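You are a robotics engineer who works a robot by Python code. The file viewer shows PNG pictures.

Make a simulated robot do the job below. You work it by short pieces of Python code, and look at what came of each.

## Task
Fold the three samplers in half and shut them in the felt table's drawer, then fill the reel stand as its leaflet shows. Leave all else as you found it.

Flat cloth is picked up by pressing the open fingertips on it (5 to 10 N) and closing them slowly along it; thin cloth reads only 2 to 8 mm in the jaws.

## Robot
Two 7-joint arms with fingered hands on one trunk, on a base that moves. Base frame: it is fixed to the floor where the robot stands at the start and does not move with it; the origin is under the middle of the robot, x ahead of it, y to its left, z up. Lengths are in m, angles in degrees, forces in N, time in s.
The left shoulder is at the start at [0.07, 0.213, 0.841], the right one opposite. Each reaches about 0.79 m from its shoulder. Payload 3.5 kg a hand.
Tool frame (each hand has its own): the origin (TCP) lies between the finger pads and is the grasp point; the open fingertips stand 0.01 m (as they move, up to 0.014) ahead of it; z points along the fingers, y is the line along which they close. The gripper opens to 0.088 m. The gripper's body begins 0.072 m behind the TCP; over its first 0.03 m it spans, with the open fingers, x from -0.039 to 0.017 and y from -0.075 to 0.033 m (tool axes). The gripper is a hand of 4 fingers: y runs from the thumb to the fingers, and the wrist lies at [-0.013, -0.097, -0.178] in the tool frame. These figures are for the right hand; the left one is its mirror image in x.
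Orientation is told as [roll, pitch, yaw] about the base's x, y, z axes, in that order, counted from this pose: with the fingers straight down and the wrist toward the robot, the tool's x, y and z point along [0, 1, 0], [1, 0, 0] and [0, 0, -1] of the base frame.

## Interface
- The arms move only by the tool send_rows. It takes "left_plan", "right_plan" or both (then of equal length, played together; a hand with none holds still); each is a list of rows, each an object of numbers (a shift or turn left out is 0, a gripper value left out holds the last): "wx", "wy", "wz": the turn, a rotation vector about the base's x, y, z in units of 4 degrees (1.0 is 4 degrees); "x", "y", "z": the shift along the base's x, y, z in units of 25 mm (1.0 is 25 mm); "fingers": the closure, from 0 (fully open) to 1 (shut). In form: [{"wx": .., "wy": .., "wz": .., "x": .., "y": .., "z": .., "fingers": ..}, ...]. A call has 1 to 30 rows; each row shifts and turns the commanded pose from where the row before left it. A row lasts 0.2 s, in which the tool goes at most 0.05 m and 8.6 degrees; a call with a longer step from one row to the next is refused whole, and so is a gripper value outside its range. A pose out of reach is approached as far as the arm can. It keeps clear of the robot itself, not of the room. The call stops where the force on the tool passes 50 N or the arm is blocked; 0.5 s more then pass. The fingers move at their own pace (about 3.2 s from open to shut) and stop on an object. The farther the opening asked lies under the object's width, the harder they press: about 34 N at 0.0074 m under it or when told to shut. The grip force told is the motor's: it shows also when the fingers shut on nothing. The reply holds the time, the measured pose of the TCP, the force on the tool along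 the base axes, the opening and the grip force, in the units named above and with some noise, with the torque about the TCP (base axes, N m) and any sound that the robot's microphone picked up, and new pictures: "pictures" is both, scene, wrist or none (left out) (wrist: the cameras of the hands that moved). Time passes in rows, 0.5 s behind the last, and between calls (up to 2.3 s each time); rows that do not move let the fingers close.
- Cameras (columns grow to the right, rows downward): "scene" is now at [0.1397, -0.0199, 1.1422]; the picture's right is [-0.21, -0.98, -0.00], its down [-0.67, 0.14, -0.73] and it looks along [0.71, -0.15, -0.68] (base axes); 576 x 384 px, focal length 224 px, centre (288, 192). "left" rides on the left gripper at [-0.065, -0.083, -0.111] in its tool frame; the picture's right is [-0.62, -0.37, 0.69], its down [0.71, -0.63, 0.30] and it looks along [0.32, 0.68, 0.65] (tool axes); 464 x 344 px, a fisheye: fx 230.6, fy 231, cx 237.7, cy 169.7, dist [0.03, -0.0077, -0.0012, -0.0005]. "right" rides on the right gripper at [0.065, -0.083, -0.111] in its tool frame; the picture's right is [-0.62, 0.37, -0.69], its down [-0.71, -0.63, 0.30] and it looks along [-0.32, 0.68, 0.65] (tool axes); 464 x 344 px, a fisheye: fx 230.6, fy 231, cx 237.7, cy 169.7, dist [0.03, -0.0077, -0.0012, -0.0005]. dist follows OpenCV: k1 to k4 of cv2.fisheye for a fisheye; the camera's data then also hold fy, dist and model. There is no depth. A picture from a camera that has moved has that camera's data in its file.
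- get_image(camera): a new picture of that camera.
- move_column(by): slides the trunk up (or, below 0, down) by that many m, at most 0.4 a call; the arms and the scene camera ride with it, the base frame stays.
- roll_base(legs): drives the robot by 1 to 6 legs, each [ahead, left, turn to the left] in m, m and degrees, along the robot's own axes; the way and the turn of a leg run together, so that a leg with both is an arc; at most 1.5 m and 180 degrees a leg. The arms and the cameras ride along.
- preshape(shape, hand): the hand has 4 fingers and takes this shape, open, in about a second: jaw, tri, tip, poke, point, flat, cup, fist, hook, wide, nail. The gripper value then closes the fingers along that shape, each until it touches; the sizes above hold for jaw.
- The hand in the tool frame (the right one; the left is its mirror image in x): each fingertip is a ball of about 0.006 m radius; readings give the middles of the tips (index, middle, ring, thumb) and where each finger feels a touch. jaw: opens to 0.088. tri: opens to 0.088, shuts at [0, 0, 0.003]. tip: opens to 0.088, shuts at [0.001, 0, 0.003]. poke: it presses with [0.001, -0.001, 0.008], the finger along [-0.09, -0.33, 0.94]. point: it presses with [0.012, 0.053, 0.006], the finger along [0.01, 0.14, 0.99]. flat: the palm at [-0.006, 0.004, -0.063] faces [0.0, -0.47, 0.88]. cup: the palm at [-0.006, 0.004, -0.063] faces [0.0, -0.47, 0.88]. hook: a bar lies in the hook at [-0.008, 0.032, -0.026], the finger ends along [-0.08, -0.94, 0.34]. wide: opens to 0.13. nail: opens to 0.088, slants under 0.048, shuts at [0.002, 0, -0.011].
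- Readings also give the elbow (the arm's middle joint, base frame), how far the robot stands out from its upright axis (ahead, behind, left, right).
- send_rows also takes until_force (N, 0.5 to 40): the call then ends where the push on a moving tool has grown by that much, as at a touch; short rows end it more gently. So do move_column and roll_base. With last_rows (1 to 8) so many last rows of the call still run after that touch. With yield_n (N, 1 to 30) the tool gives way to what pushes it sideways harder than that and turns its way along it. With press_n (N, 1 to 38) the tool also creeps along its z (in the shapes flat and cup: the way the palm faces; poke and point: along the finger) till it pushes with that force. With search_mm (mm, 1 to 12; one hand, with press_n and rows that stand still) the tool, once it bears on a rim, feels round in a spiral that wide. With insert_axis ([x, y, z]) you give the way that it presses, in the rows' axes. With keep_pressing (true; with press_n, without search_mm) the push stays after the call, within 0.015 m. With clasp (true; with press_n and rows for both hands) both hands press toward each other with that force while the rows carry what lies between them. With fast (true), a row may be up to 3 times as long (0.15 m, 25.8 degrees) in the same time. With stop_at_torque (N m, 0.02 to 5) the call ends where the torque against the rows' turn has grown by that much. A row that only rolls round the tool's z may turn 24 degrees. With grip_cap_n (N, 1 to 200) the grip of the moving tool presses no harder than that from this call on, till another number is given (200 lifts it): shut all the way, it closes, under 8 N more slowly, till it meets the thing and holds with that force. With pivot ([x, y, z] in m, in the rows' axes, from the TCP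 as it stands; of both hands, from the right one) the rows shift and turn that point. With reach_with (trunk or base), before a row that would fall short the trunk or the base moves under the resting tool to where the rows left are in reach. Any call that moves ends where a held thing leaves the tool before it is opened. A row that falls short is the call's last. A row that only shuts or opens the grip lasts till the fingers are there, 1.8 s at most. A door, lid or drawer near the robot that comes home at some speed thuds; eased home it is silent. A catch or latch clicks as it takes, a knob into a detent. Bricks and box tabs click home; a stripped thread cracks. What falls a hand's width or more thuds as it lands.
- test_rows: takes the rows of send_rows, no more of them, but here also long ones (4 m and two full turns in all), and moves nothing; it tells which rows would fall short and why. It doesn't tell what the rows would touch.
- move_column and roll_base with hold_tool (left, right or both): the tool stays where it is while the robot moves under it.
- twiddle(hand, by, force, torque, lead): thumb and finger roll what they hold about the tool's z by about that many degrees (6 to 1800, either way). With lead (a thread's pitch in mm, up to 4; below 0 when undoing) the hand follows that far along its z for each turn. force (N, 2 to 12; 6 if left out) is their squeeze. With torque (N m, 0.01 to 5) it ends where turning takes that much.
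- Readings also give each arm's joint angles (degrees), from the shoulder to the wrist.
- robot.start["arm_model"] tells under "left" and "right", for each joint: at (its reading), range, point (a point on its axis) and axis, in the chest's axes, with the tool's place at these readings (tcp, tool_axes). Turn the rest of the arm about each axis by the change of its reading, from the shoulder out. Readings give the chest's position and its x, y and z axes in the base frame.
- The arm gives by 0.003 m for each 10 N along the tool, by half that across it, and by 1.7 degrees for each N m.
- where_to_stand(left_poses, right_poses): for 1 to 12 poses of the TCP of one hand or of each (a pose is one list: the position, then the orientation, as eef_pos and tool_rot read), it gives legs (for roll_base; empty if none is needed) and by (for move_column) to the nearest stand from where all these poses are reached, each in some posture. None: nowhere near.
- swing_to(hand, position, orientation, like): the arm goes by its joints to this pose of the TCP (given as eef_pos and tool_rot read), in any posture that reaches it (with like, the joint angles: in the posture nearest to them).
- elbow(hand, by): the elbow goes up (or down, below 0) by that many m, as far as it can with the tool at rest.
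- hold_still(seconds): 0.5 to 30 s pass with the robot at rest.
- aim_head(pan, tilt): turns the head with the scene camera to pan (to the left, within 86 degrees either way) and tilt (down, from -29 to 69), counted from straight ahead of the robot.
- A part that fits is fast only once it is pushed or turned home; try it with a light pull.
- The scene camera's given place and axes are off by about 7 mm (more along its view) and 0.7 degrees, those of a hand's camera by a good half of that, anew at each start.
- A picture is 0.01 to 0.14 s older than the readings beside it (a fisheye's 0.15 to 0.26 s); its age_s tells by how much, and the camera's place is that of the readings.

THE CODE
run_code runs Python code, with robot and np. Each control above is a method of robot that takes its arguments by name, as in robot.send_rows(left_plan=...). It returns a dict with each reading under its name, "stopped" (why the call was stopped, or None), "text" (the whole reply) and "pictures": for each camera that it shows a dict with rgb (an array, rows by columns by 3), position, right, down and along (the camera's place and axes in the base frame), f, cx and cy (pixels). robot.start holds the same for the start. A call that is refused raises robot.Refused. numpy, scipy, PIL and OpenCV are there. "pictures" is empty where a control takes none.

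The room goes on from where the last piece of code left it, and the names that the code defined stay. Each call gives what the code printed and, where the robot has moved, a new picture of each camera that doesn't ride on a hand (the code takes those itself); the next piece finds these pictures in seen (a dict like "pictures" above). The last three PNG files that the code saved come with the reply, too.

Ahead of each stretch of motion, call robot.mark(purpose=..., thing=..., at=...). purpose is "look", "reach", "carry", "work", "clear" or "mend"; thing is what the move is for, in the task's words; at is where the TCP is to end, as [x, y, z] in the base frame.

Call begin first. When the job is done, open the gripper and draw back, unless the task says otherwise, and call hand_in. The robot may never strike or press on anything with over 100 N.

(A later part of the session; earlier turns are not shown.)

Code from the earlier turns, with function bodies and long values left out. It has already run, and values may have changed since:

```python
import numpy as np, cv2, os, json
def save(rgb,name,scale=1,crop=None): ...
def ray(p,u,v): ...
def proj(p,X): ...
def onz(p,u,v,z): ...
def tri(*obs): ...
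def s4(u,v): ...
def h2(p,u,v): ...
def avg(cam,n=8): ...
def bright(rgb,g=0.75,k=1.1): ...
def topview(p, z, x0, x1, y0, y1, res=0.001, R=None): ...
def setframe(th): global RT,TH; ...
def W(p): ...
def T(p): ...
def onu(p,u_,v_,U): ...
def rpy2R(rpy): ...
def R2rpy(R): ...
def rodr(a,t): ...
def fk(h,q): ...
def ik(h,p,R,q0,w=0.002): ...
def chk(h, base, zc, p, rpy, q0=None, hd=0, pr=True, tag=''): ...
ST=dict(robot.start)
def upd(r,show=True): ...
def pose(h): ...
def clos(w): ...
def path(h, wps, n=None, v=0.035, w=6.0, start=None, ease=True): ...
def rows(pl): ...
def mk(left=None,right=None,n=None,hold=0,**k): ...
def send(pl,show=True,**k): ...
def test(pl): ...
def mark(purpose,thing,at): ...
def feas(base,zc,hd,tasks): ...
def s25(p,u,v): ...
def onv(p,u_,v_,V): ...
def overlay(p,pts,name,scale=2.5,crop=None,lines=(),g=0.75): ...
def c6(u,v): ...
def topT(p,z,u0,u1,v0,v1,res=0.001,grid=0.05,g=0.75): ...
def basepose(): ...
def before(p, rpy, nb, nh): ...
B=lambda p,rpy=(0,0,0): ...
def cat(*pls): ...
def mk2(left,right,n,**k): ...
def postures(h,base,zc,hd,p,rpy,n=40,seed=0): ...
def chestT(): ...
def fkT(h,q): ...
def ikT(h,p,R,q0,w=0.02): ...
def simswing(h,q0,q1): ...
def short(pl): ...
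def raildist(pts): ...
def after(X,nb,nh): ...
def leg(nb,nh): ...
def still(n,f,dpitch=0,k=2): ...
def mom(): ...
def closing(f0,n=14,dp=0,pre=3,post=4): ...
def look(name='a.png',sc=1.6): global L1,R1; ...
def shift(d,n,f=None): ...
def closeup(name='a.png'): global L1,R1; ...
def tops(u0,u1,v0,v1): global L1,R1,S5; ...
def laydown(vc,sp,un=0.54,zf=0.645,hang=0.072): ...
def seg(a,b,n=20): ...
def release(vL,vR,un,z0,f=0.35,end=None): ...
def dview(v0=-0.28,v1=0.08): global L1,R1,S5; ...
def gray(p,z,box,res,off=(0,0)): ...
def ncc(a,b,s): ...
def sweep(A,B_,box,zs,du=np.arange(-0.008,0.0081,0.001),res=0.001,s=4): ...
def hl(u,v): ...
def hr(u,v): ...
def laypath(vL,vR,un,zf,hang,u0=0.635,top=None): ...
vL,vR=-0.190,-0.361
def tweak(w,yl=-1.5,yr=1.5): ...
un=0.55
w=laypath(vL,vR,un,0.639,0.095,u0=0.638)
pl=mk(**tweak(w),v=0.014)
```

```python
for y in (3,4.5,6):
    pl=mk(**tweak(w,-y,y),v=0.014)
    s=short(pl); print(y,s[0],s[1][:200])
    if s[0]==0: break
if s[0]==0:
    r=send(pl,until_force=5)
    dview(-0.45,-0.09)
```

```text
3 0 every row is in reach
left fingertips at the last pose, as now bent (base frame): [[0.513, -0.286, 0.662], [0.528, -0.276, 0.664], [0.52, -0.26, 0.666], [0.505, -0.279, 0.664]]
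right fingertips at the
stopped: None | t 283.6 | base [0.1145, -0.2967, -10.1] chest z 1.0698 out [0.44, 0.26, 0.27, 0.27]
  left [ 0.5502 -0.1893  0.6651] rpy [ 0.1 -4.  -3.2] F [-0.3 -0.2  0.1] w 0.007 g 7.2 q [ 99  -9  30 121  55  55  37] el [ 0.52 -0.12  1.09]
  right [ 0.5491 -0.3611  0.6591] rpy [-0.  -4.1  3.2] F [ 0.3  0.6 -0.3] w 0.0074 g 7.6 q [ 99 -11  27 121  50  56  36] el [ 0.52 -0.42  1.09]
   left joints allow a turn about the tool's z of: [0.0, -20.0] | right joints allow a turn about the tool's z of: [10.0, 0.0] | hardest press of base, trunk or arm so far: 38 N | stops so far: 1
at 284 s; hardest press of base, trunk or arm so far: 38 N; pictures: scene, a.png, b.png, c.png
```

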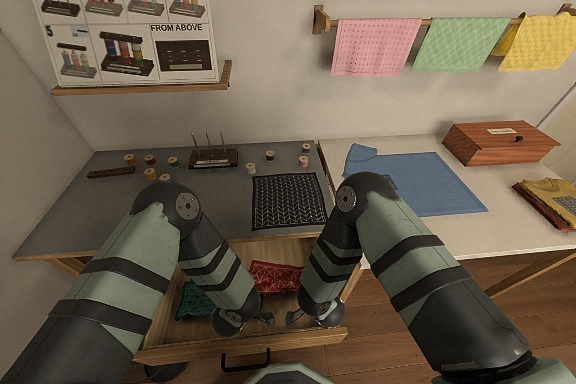

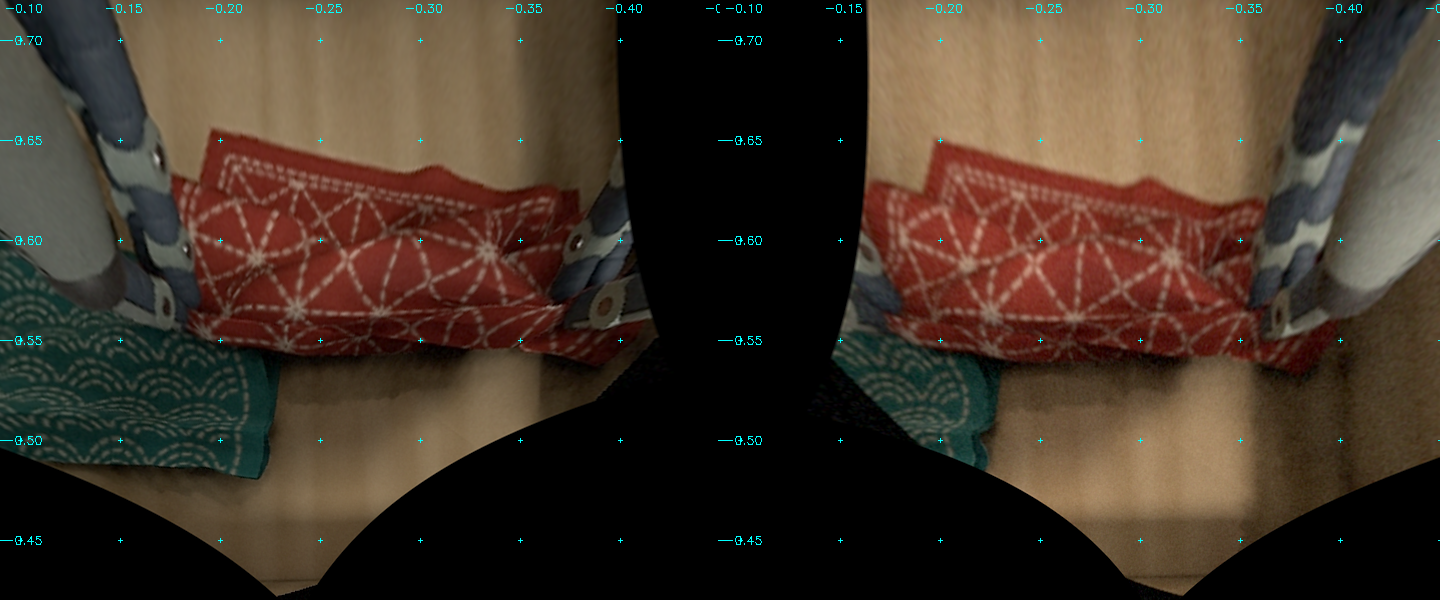

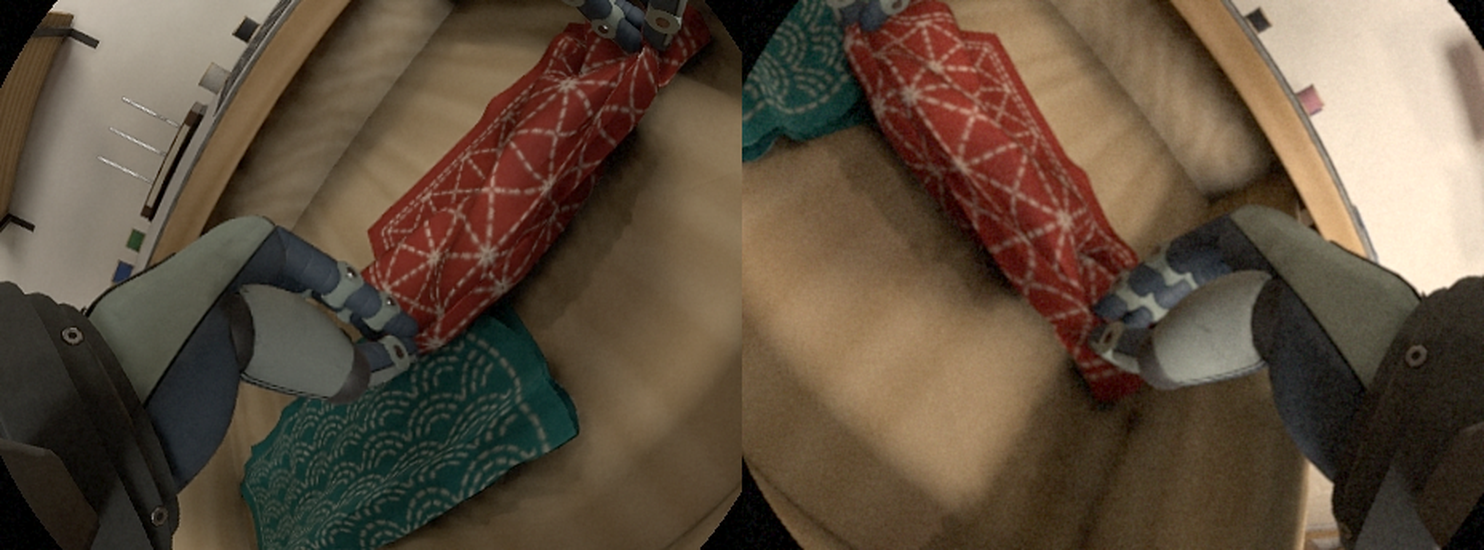

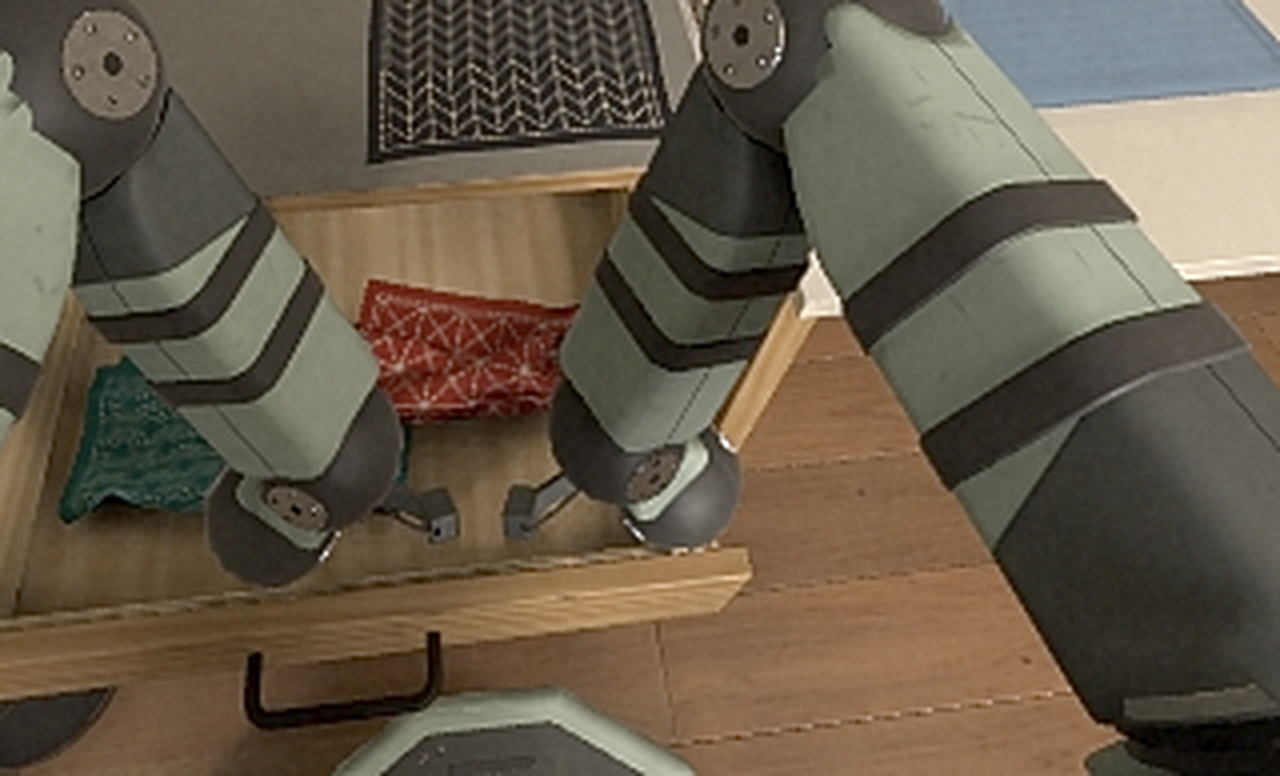

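```python
un=0.534
mark('work','red sampler',[un,-0.276,0.66])
pl=mk(left=[([un,-0.189,0.664],[0,-3,-3],1.0)],right=[([un,-0.361,0.657],[0,-3,3],1.0)],n=3)
print(short(pl)[0])
r=send(pl,until_force=5)
def release2(vL,vR,un,zL,zR,f=0.35,y=3):
    pl={}
    for h,v,z0,yw in(('left',vL,zL,-y),('right',vR,zR,y)):
        p=path(h,[([un-0.018,v,z0+0.005],[0,-3,yw],None),([un-0.04,v,z0+0.016],[0,0,yw],None),([un-0.05,v,z0+0.04],[0,1,yw],None),([un-0.033,v,z0+0.075],[0,2,yw],None),([un+0.01,v,z0+0.11],[0,2,yw],None)],n=17,v=0.012)
        rw=rows(p)
        for x in rw: x['fingers']=f
        pl[h+'_plan']=[dict(x,fingers=f) for x in shift([-0.002,0,0.001],2)]+rw
    return pl
pl=release2(-0.189,-0.359,un,0.664,0.658,f=0.4)
print(short(pl))
if short(pl)[0]==0 and not r['stopped']:
    mark('clear','red sampler',[un+0.01,-0.276,0.77])
    r=send(pl,until_force=8)
    dview(-0.45,-0.09)
```

```text
0
stopped: None | t 284.7 | base [0.1145, -0.2967, -10.1] chest z 1.0698 out [0.43, 0.26, 0.28, 0.28]
  left [ 0.5336 -0.189   0.6639] rpy [ 0.1 -3.3 -3.2] F [-0.2 -0.2  0.1] w 0.007 g 7.5 q [ 97 -10  31 123  60  56  43] el [ 0.52 -0.13  1.08]
  right [ 0.5346 -0.361   0.6572] rpy [ 0.2 -3.   3.1] F [ 0.   0.5 -0.4] w 0.0074 g 7.7 q [ 98 -11  28 122  54  56  40] el [ 0.52 -0.42  1.08]
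   left joints allow a turn about the tool's z of: [0.0, -10.0] | right joints allow a turn about the tool's z of: [10.0, 0.0] | hardest press of base, trunk or arm so far: 38 N | stops so far: 1
(0, 'every row is in reach\nleft fingertips at the last pose, as now bent (base frame): [[0.505, -0.284, 0.771], [0.52, -0.274, 0.772], [0.512, -0.258, 0.775], [0.498, -0.277, 0.774]]\nright fingertips at the last pose, as now bent (base frame): [[0.482, -0.442, 0.766], [0.485, -0.457, 0.765], [0.476, -0.47, 0.769], [0.47, -0.446, 0.768]]')
stopped: None | t 292.4 | base [0.1145, -0.2967, -10.1] chest z 1.0691 out [0.44, 0.26, 0.3, 0.3]
  left [ 0.5415 -0.1892  0.7747] rpy [ 0.1  2.4 -2.9] F [-0.3 -0.1  0. ] w 0.0538 g 0.1 q [117   6  49 136  62  36  31] el [ 0.5  -0.05  1.18]
  right [ 0.5419 -0.3586  0.7694] rpy [-0.4  2.   3. ] F [-0.1  0.3 -0.5] w 0.0515 g 0.1 q [117   5  46 136  60  37  30] el [ 0.5  -0.49  1.19]
   left joints allow a turn about the tool's z of: [10.0, -30.0] | right joints allow a turn about the tool's z of: [30.0, -10.0] | hardest press of base, trunk or arm so far: 38 N | stops so far: 1
at 292 s; hardest press of base, trunk or arm so far: 38 N; pictures: scene, a.png, b.png, c.png
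```

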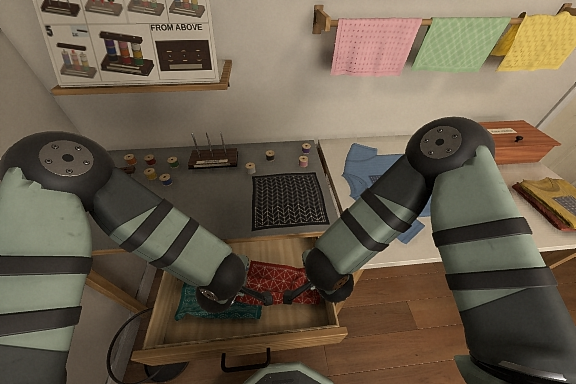

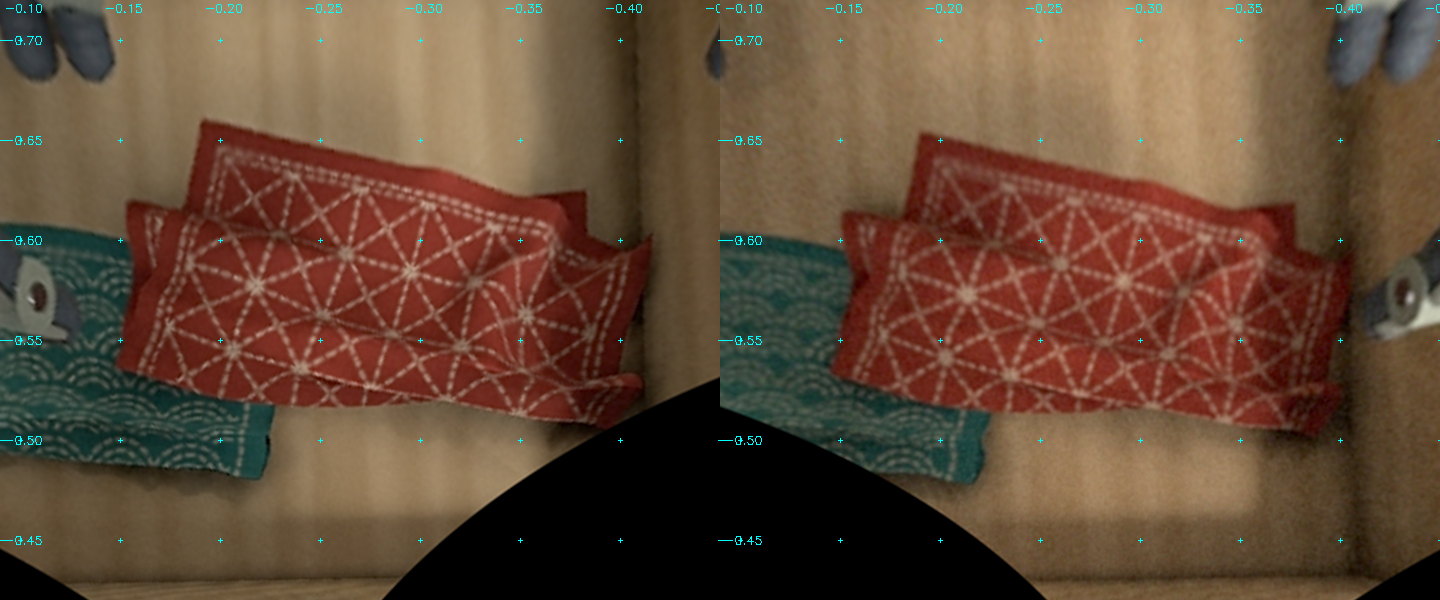

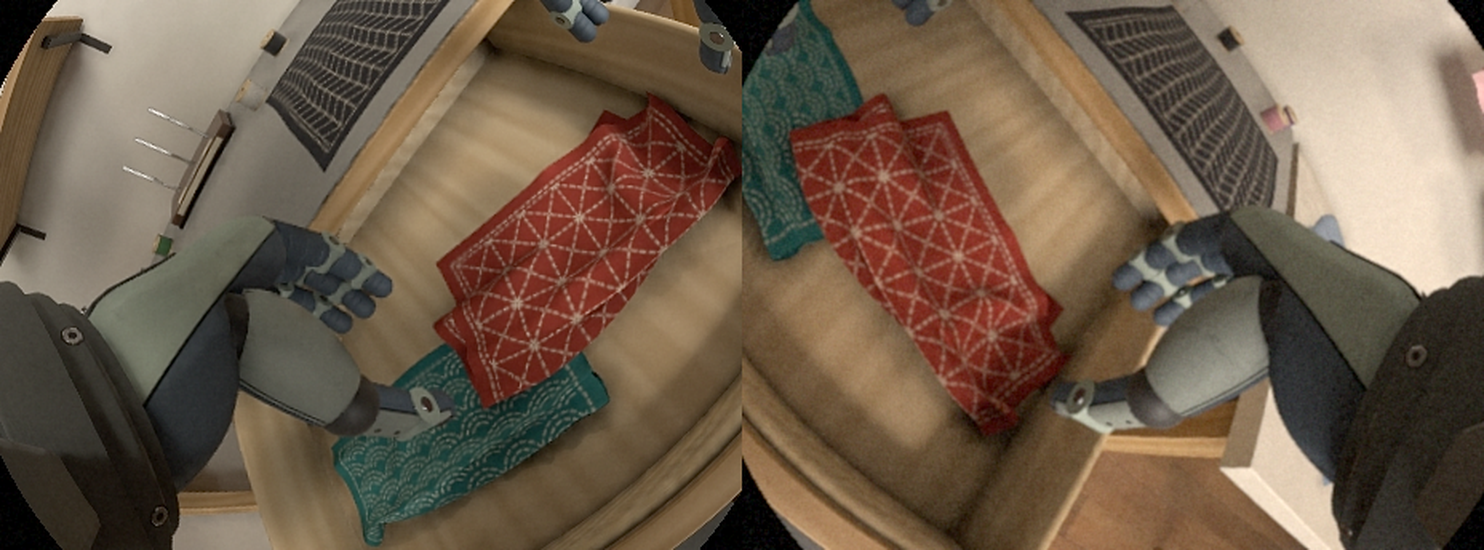

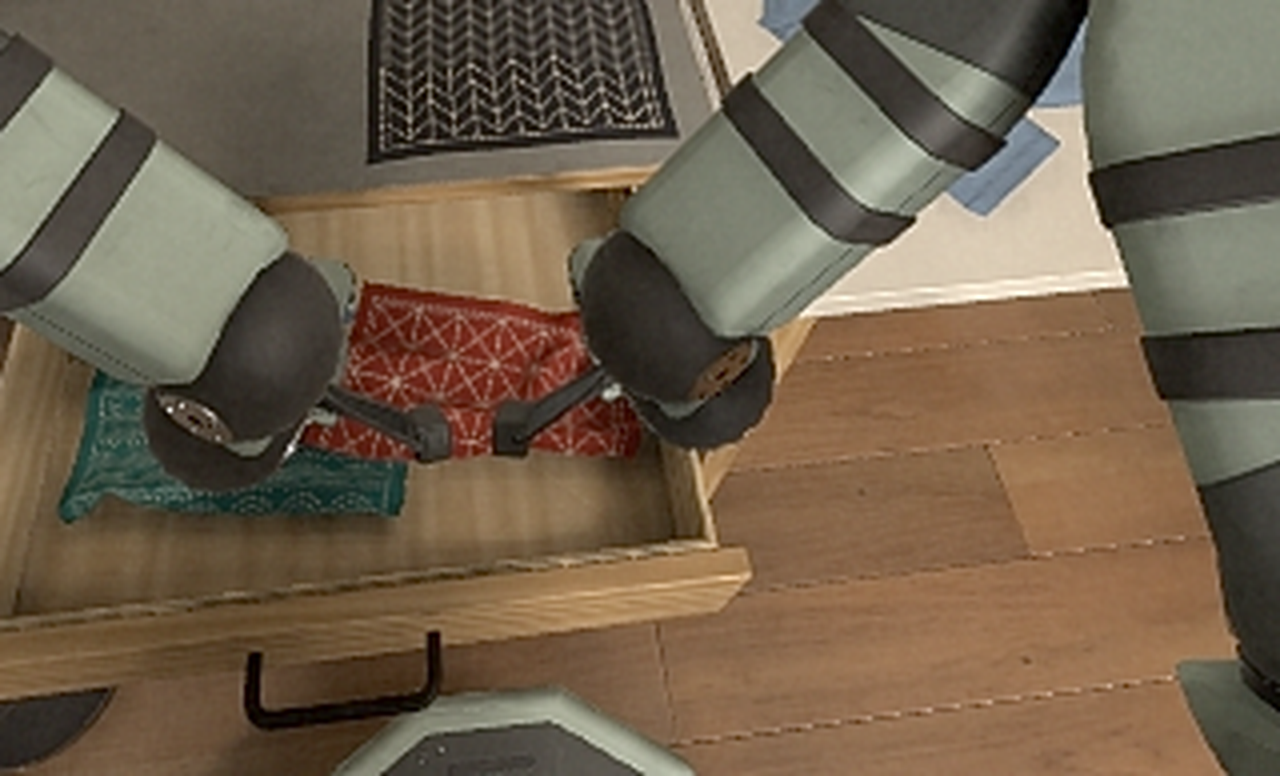

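```python
L1=avg('left',4);R1=avg('right',4)
save(bright(L1['rgb']),'a.png',5,(255,45,464,265))
save(bright(R1['rgb']),'b.png',5,(15,45,225,285))
```

```text
at 292 s; hardest press of base, trunk or arm so far: 38 N; pictures: a.png, b.png
```

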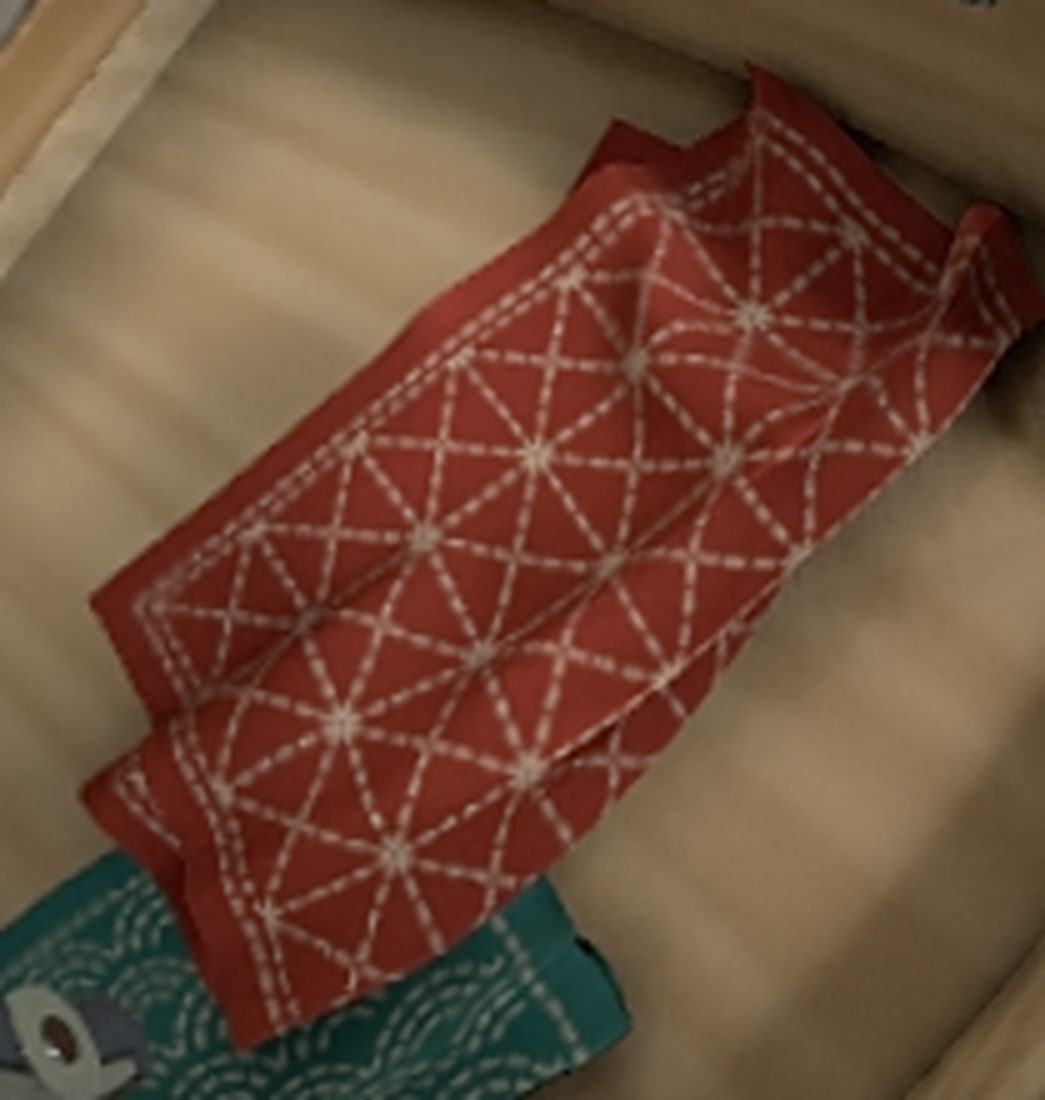

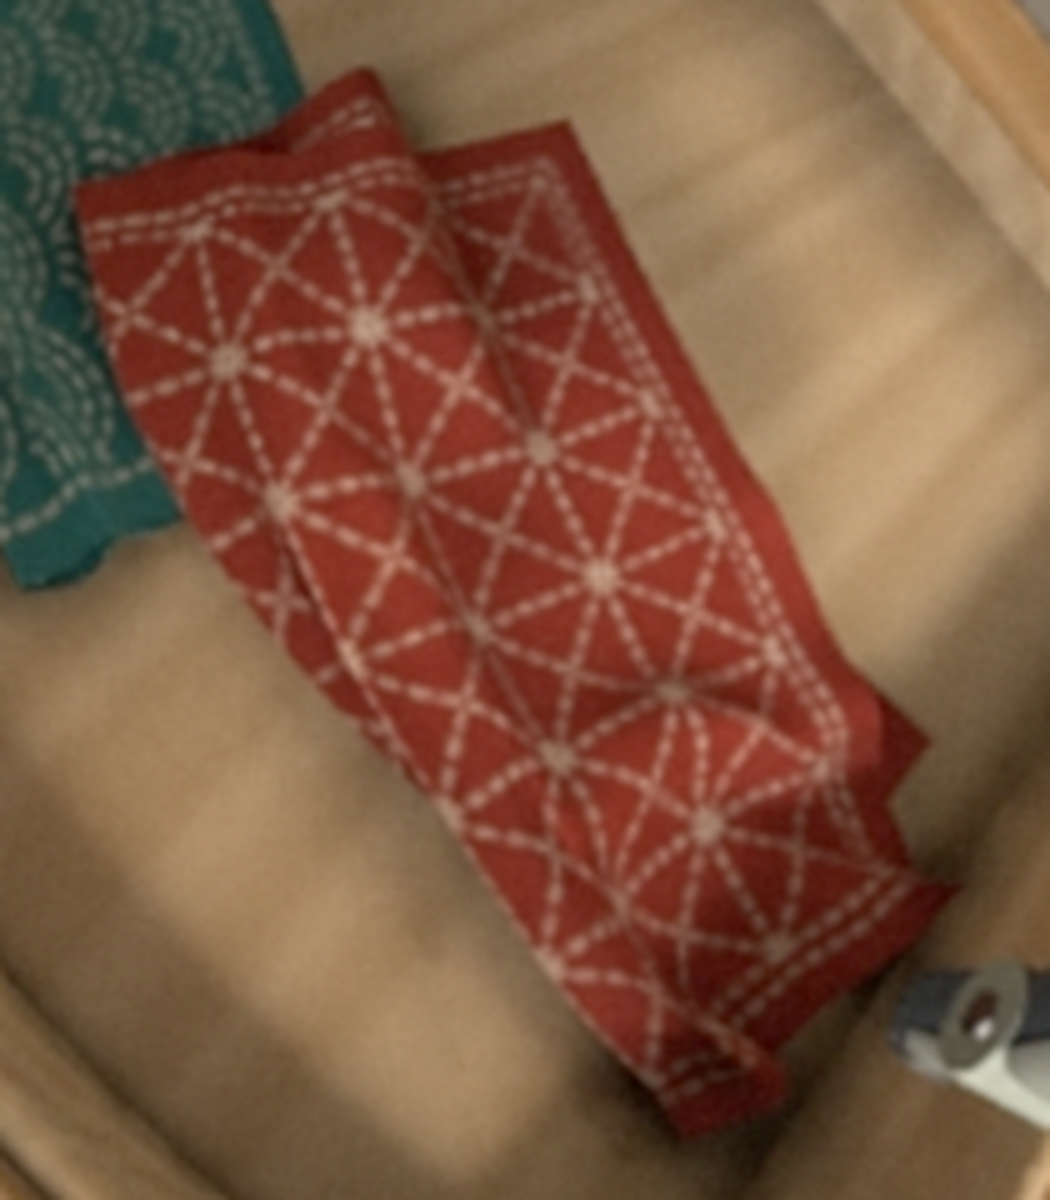

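```python
def A_(x,y): return (L1,255+(x+.5)/5-.5,45+(y+.5)/5-.5)
def B_(x,y): return (R1,15+(x+.5)/5-.5,45+(y+.5)/5-.5)
P={}
for n,a,b in [('topL',(90,600),(570,120)),('botL',(80,793),(367,68)),('topR',(752,63),(963,885)),('botR',(615,120),(930,742)),('foldL',(240,1052),(76,186)),('foldR',(1045,320),(685,1138)),
  ('r3c0',(268,912),(200,230)),('r3c1',(397,855),(228,362)),('r3c2',(527,773),(280,500)),('r3c3',(670,678),(352,660)),('r3c4',(800,555),(445,810)),('r3c5',(920,447),(555,965)),
  ('r2c0',(222,792),(335,200)),('r2c1',(342,722),(368,328)),('r2c2',(480,657),(412,482)),('r2c3',(610,567),(480,630)),('r2c4',(725,462),(558,757)),
  ('r1c1',(315,617),(490,320)),('r1c2',(425,540),(540,445)),('r1c3',(537,455),(600,578)),('r1c4',(637,362),(675,690)),('r1c5',(755,317),(710,825)),('r1c6',(852,235),(778,945)),
  ('r0c0',(148,605),(540,180)),('r0c1',(255,530),(590,290)),('r0c2',(357,445),(655,405)),('r0c3',(460,355),(715,525)),('r0c4',(572,275),(775,655)),('r0c5',(650,205),(825,770)),('bump',(985,205),(785,1080))]:
    X,e=tri(A_(*a),B_(*b)); P[n]=T(X); print(n,np.round(P[n],3),e)
print(np.linalg.norm(P['topL']-P['botL']),np.linalg.norm(P['topR']-P['botR']))
```

```text
topL [ 0.647 -0.195  0.655] [0.0003, 0.0003]
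botL [ 0.601 -0.165  0.667] [0.0011, 0.0011]
topR [ 0.585 -0.398  0.666] [0.0011, 0.0011]
botR [ 0.614 -0.374  0.654] [0.0013, 0.0013]
foldL [ 0.528 -0.159  0.667] [0.0005, 0.0005]
foldR [ 0.502 -0.385  0.653] [0.0009, 0.0009]
r3c0 [ 0.546 -0.183  0.666] [0.0011, 0.0011]
r3c1 [ 0.535 -0.211  0.666] [0.0009, 0.0009]
r3c2 [ 0.526 -0.241  0.669] [0.0009, 0.0009]
r3c3 [ 0.518 -0.273  0.667] [0.0007, 0.0007]
r3c4 [ 0.51  -0.304  0.678] [0.0012, 0.0012]
r3c5 [ 0.507 -0.339  0.666] [0.0007, 0.0007]
r2c0 [ 0.575 -0.191  0.664] [0.0005, 0.0005]
r2c1 [ 0.563 -0.221  0.667] [0.0012, 0.0012]
r2c2 [ 0.555 -0.251  0.655] [0.0009, 0.0009]
r2c3 [ 0.547 -0.283  0.652] [0.0009, 0.0009]
r2c4 [ 0.536 -0.312  0.667] [0.001, 0.001]
r1c1 [ 0.589 -0.233  0.662] [0.0002, 0.0002]
r1c2 [ 0.581 -0.262  0.66 ] [0.0006, 0.0006]
r1c3 [ 0.574 -0.292  0.657] [0.0013, 0.0013]
r1c4 [ 0.566 -0.32   0.665] [0.0009, 0.0009]
r1c5 [ 0.554 -0.346  0.657] [0.0007, 0.0007]
r1c6 [ 0.545 -0.373  0.66 ] [0.0011, 0.0011]
r0c0 [ 0.632 -0.205  0.652] [0.0017, 0.0017]
r0c1 [ 0.62  -0.238  0.656] [0.001, 0.001]
r0c2 [ 0.615 -0.269  0.654] [0.0006, 0.0006]
r0c3 [ 0.604 -0.3    0.66 ] [0.0014, 0.0014]
r0c4 [ 0.594 -0.331  0.659] [0.0014, 0.0014]
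r0c5 [ 0.591 -0.359  0.65 ] [0.0037, 0.0037]
bump [ 0.518 -0.384  0.681] [0.001, 0.001]
0.0568084071357523 0.03899481934473743
at 292 s; hardest press of base, trunk or arm so far: 38 N; pictures: none, as the robot has not moved
```

```python
def shifted(p,d):
    q=dict(p); q['position']=np.array(p['position'])+W(np.array(d,float))-W(np.zeros(3)); return q
R1c=shifted(R1,[0,-0.009,-0.0045])
def Bc(x,y): return (R1c,15+(x+.5)/5-.5,45+(y+.5)/5-.5)
for n,a,b in [('topL',(90,600),(570,120)),('botL',(80,793),(367,68)),('botL stitch',(125,778),(372,103)),('cross hem',(160,732),(412,155)),('cross side',(185,868),(288,150)),('topR',(752,63),(963,885)),('botR',(615,120),(930,742)),('r0c0',(148,605),(540,180)),('r0c1',(255,530),(590,290)),('r2c0',(222,792),(335,200)),('foldL',(240,1052),(76,186))]:
    X,e=tri(A_(*a),Bc(*b)); P[n]=T(X); print(n,np.round(P[n],3),e)
save(topT(L1,0.65,0.52,0.68,-0.28,-0.12,0.0002),'a.png')
```

```text
topL [ 0.687 -0.182  0.603] [0.0012, 0.0012]
botL [ 0.632 -0.145  0.616] [0.002, 0.002]
botL stitch [ 0.62  -0.162  0.625] [0.001, 0.001]
cross hem [ 0.63  -0.174  0.61 ] [0.0014, 0.0014]
cross side [ 0.6   -0.153  0.605] [0.0014, 0.0014]
topR [ 0.606 -0.423  0.628] [0.002, 0.002]
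botR [ 0.64  -0.396  0.612] [0.0023, 0.0023]
r0c0 [ 0.668 -0.195  0.601] [0.0028, 0.0028]
r0c1 [ 0.653 -0.235  0.607] [0.0019, 0.0019]
r2c0 [ 0.6   -0.178  0.614] [0.0011, 0.0011]
foldL [ 0.543 -0.138  0.614] [0.0008, 0.0008]
at 292 s; hardest press of base, trunk or arm so far: 38 N; pictures: a.png
```

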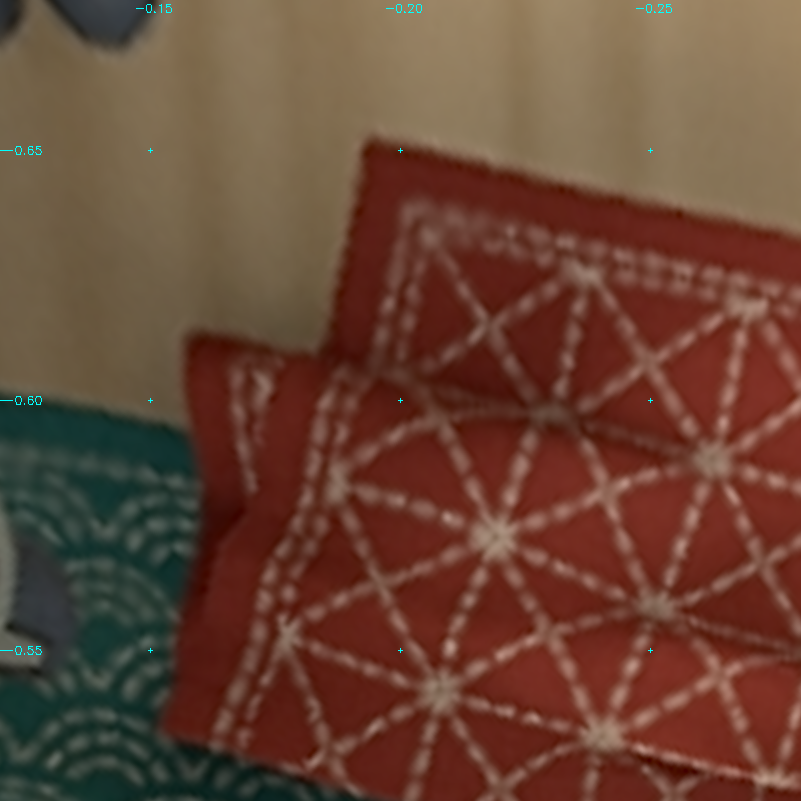

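```python
for dv in (-0.002,-0.003):
    R1c=shifted(R1,[0,dv,-0.0045]); print(dv)
    for n,a,b in [('topL',(90,600),(570,120)),('botL',(80,793),(367,68)),('botL stitch',(125,778),(372,103)),('cross side',(185,868),(288,150)),('topR',(752,63),(963,885)),('botR',(615,120),(930,742)),('r0c0',(148,605),(540,180)),('r0c1',(255,530),(590,290)),('r2c0',(222,792),(335,200)),('foldL',(240,1052),(76,186))]:
        X,e=tri(A_(*a),Bc(*b)); P[n]=T(X); print('  ',n,np.round(P[n],3),e)
print(ST['left_fingertips'])
save(bright(avg('scene',3)['rgb']),'a.png',10,(200,245,330,325))
```

```text
-0.002
   topL [ 0.66  -0.19   0.637] [0.0016, 0.0016]
   botL [ 0.611 -0.158  0.648] [0.0022, 0.0022]
   botL stitch [ 0.601 -0.172  0.656] [0.0013, 0.0013]
   cross side [ 0.583 -0.164  0.637] [0.0008, 0.0008]
   topR [ 0.586 -0.4    0.663] [0.0022, 0.0022]
   botR [ 0.616 -0.377  0.648] [0.0025, 0.0025]
   r0c0 [ 0.643 -0.202  0.635] [0.0029, 0.0029]
   r0c1 [ 0.629 -0.237  0.641] [0.0022, 0.0022]
   r2c0 [ 0.584 -0.186  0.646] [0.0014, 0.0014]
   foldL [ 0.534 -0.151  0.646] [0.001, 0.001]
-0.003
   topL [ 0.664 -0.189  0.632] [0.0015, 0.0015]
   botL [ 0.614 -0.156  0.643] [0.0022, 0.0022]
   botL stitch [ 0.603 -0.171  0.651] [0.0013, 0.0013]
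   cross side [ 0.586 -0.162  0.633] [0.0009, 0.0009]
   topR [ 0.589 -0.403  0.658] [0.0022, 0.0022]
   botR [ 0.62  -0.38   0.642] [0.0025, 0.0025]
   r0c0 [ 0.646 -0.201  0.63 ] [0.0029, 0.0029]
   r0c1 [ 0.632 -0.236  0.636] [0.0021, 0.0021]
   r2c0 [ 0.586 -0.185  0.642] [0.0013, 0.0013]
   foldL [ 0.535 -0.149  0.641] [0.001, 0.001]
[[-0.0044, 0.0317, 0.0046], [0.0091, 0.0324, 0.0036], [0.0231, 0.0334, -0.0001], [-0.0002, -0.0327, 0.0033]]
at 292 s; hardest press of base, trunk or arm so far: 38 N; pictures: a.png
```

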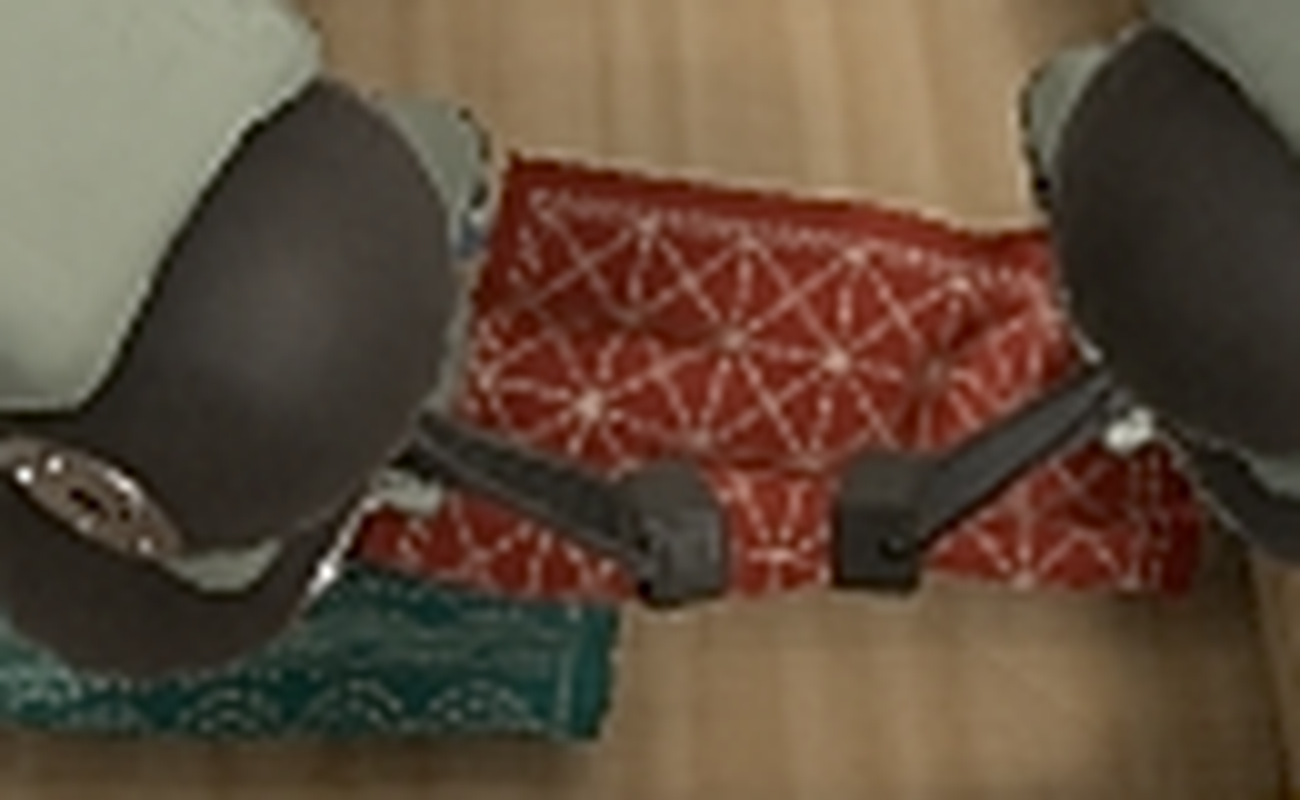

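```python
o=[15,0,-33]
mark('mend','red sampler',[0.626,-0.18,0.645])
pl=mk(left=[([0.585,-0.183,0.72],[10,0,-24],0.47),([0.620,-0.178,0.674],o,0.47)],v=0.02)
print(short(pl),len(pl['left_plan']))
def tipsT(h):
    p,R=pose(h); return np.array([p+R@np.array(t) for t in ST[h+'_fingertips']])
if short(pl)[0]==0:
    r=send(pl,until_force=5)
    L1=avg('left',3)
    print(np.round(tipsT('left'),3))
    tp=tipsT('left'); gp=[[t[0],t[1],0.638] for t in tp]
    overlay(L1,gp,'b.png',3.5,(120,60,464,344))
    save(topT(L1,0.64,0.54,0.70,-0.28,-0.12,0.0002),'a.png')
```

```text
(0, 'every row is in reach\nleft fingertips at the last pose, as now bent (base frame): [[0.601, -0.306, 0.669], [0.611, -0.296, 0.673], [0.62, -0.288, 0.68], [0.557, -0.259, 0.671]]') 10
stopped: None | t 298.0 | base [0.1145, -0.2967, -10.1] chest z 1.069 out [0.51, 0.26, 0.33, 0.3]
  left [ 0.6198 -0.1783  0.6741] rpy [ 14.7  -0.4 -32.8] F [-0.6  0.2  0.2] w 0.047 g 0.0 q [102  12  33 113  22  46 -43] el [ 0.52 -0.01  1.1 ]
  right [ 0.5417 -0.3585  0.7693] rpy [-0.4  2.   3. ] F [ 0.1  0.2 -0.2] w 0.0515 g 0.1 q [117   5  46 136  60  37  31] el [ 0.5  -0.49  1.19]
   left joints allow a turn about the tool's z of: [150.0, -40.0] | hardest press of base, trunk or arm so far: 38 N | stops so far: 1
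[[ 0.642 -0.197  0.669]
 [ 0.65  -0.186  0.673]
 [ 0.657 -0.176  0.681]
 [ 0.595 -0.161  0.672]]
at 298 s; hardest press of base, trunk or arm so far: 38 N; pictures: scene, b.png, a.png
```

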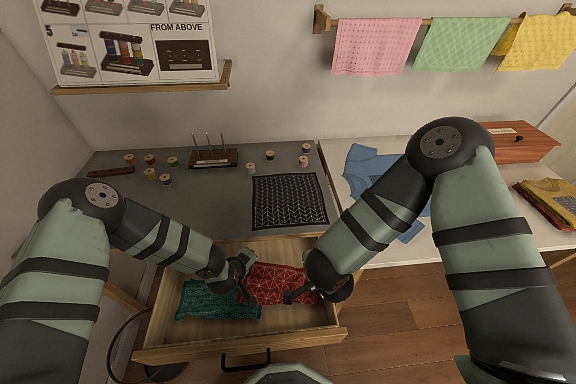

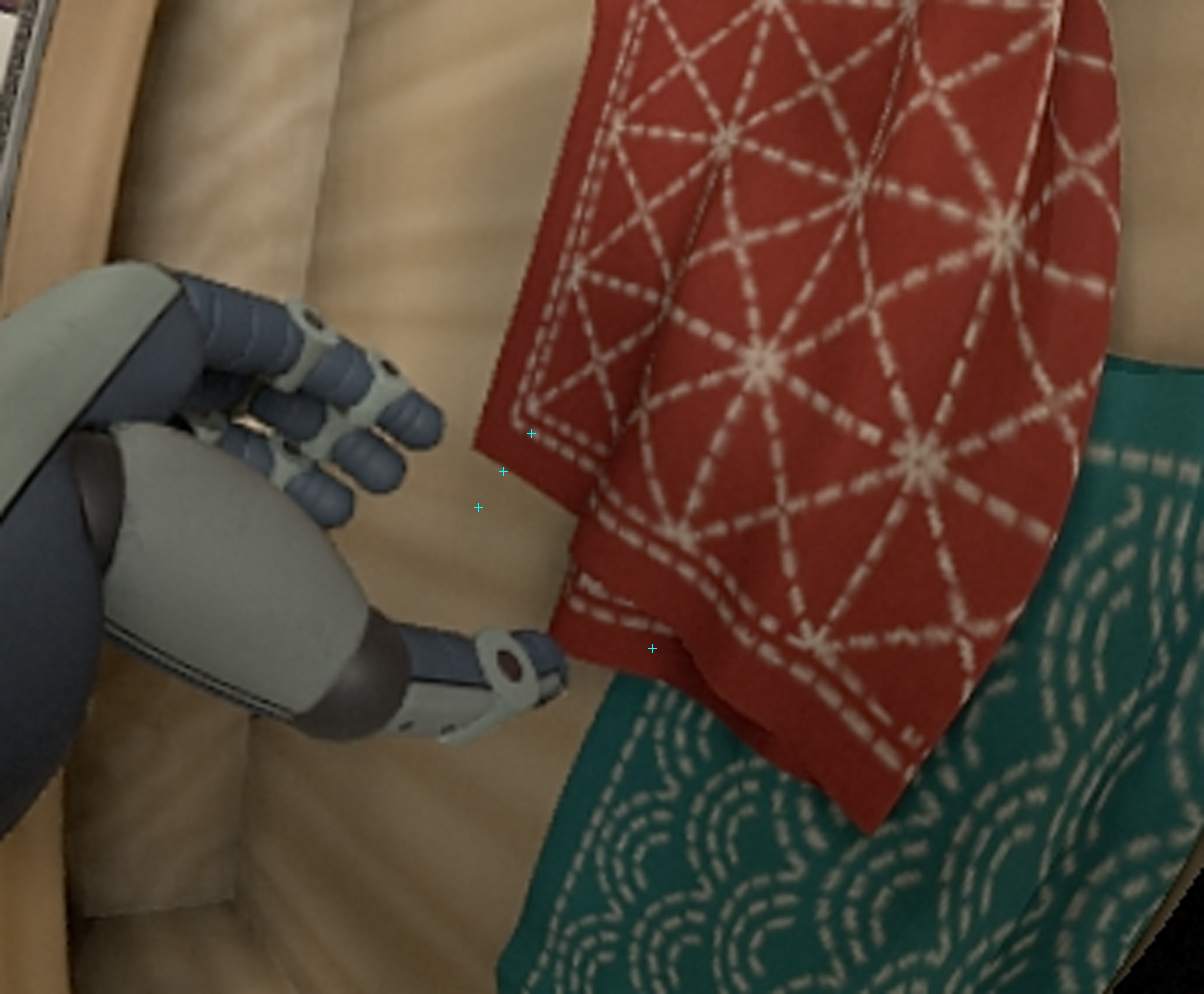

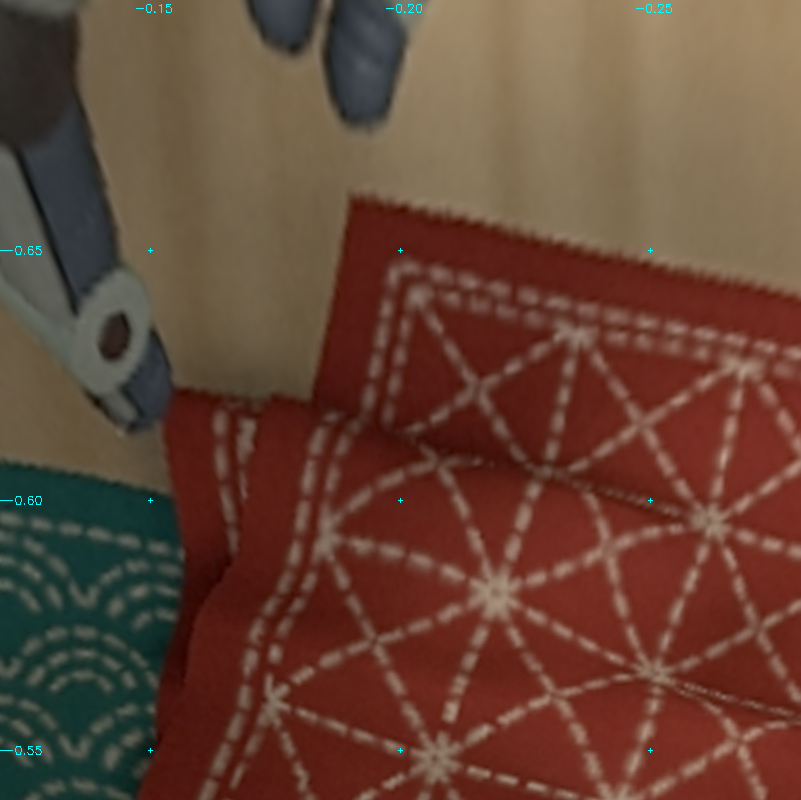

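```python
pl=mk(left=[([0.6245,-0.1795,0.658],o,0.47),([0.6245,-0.1795,0.638],o,0.47)],v=0.005,ease=False)
r=send(pl,until_force=3)
r=send(dict(left_plan=still(3,0.47)))
mom(); print([l for l in r['text'].split('\n') if 'touch' in l or 'feel' in l])
L1=avg('left',3); print(np.round(tipsT('left'),3))
save(bright(L1['rgb']),'b.png',3.5,(120,60,464,344))
```

```text
stopped: stopped in row 8 (left hand): the force on the tool changed by as much as was asked; the commanded pose now lies on the row's line, as far along as the tool got | t 300.0 | base [0.1145, -0.2967, -10.1] chest z 1.0689 out [0.52, 0.26, 0.32, 0.3]
  left [ 0.6255 -0.1797  0.649 ] rpy [ 15.1  -0.2 -33.3] F [-0.6 -0.   0.3] w 0.0469 g 0.1 q [ 98  11  31 108  18  46 -46] el [ 0.52 -0.02  1.08]
  right [ 0.5418 -0.3586  0.7692] rpy [-0.4  2.   3. ] F [-0.2  0.2 -0.2] w 0.0515 g 0.0 q [117   5  46 136  60  37  31] el [ 0.5  -0.49  1.19]
   left joints allow a turn about the tool's z of: [150.0, -40.0] | hardest press of base, trunk or arm so far: 38 N | stops so far: 1
stopped: None | t 300.7 | base [0.1145, -0.2967, -10.1] chest z 1.069 out [0.52, 0.26, 0.32, 0.3]
  left [ 0.6253 -0.1797  0.6491] rpy [ 15.1  -0.2 -33.3] F [-0.6  0.1  0.7] w 0.0469 g 0.0 q [ 98  11  31 108  18  46 -46] el [ 0.52 -0.02  1.09]
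  right [ 0.5417 -0.3585  0.7694] rpy [-0.4  2.   3. ] F [-0.2  0.1 -0.8] w 0.0515 g 0.0 q [117   5  46 136  60  37  31] el [ 0.5  -0.49  1.19]
   left_mean force: [-0.55, 0.15, 0.7] | right_mean force: [-0.14, 0.1, -0.61] | left joints allow a turn about the tool's z of: [150.0, -40.0] | hardest press of base, trunk or arm so far: 38 N | stops so far: 1
left M [-0.0257 -0.0857  0.    ] contact u 0.130 v -0.037
right M [ 0.0021 -0.0707  0.    ] contact u 0.145 v 0.004
[]
[[ 0.648 -0.199  0.645]
 [ 0.655 -0.188  0.648]
 [ 0.662 -0.177  0.656]
 [ 0.601 -0.162  0.647]]
at 301 s; hardest press of base, trunk or arm so far: 38 N; pictures: scene, b.png
```

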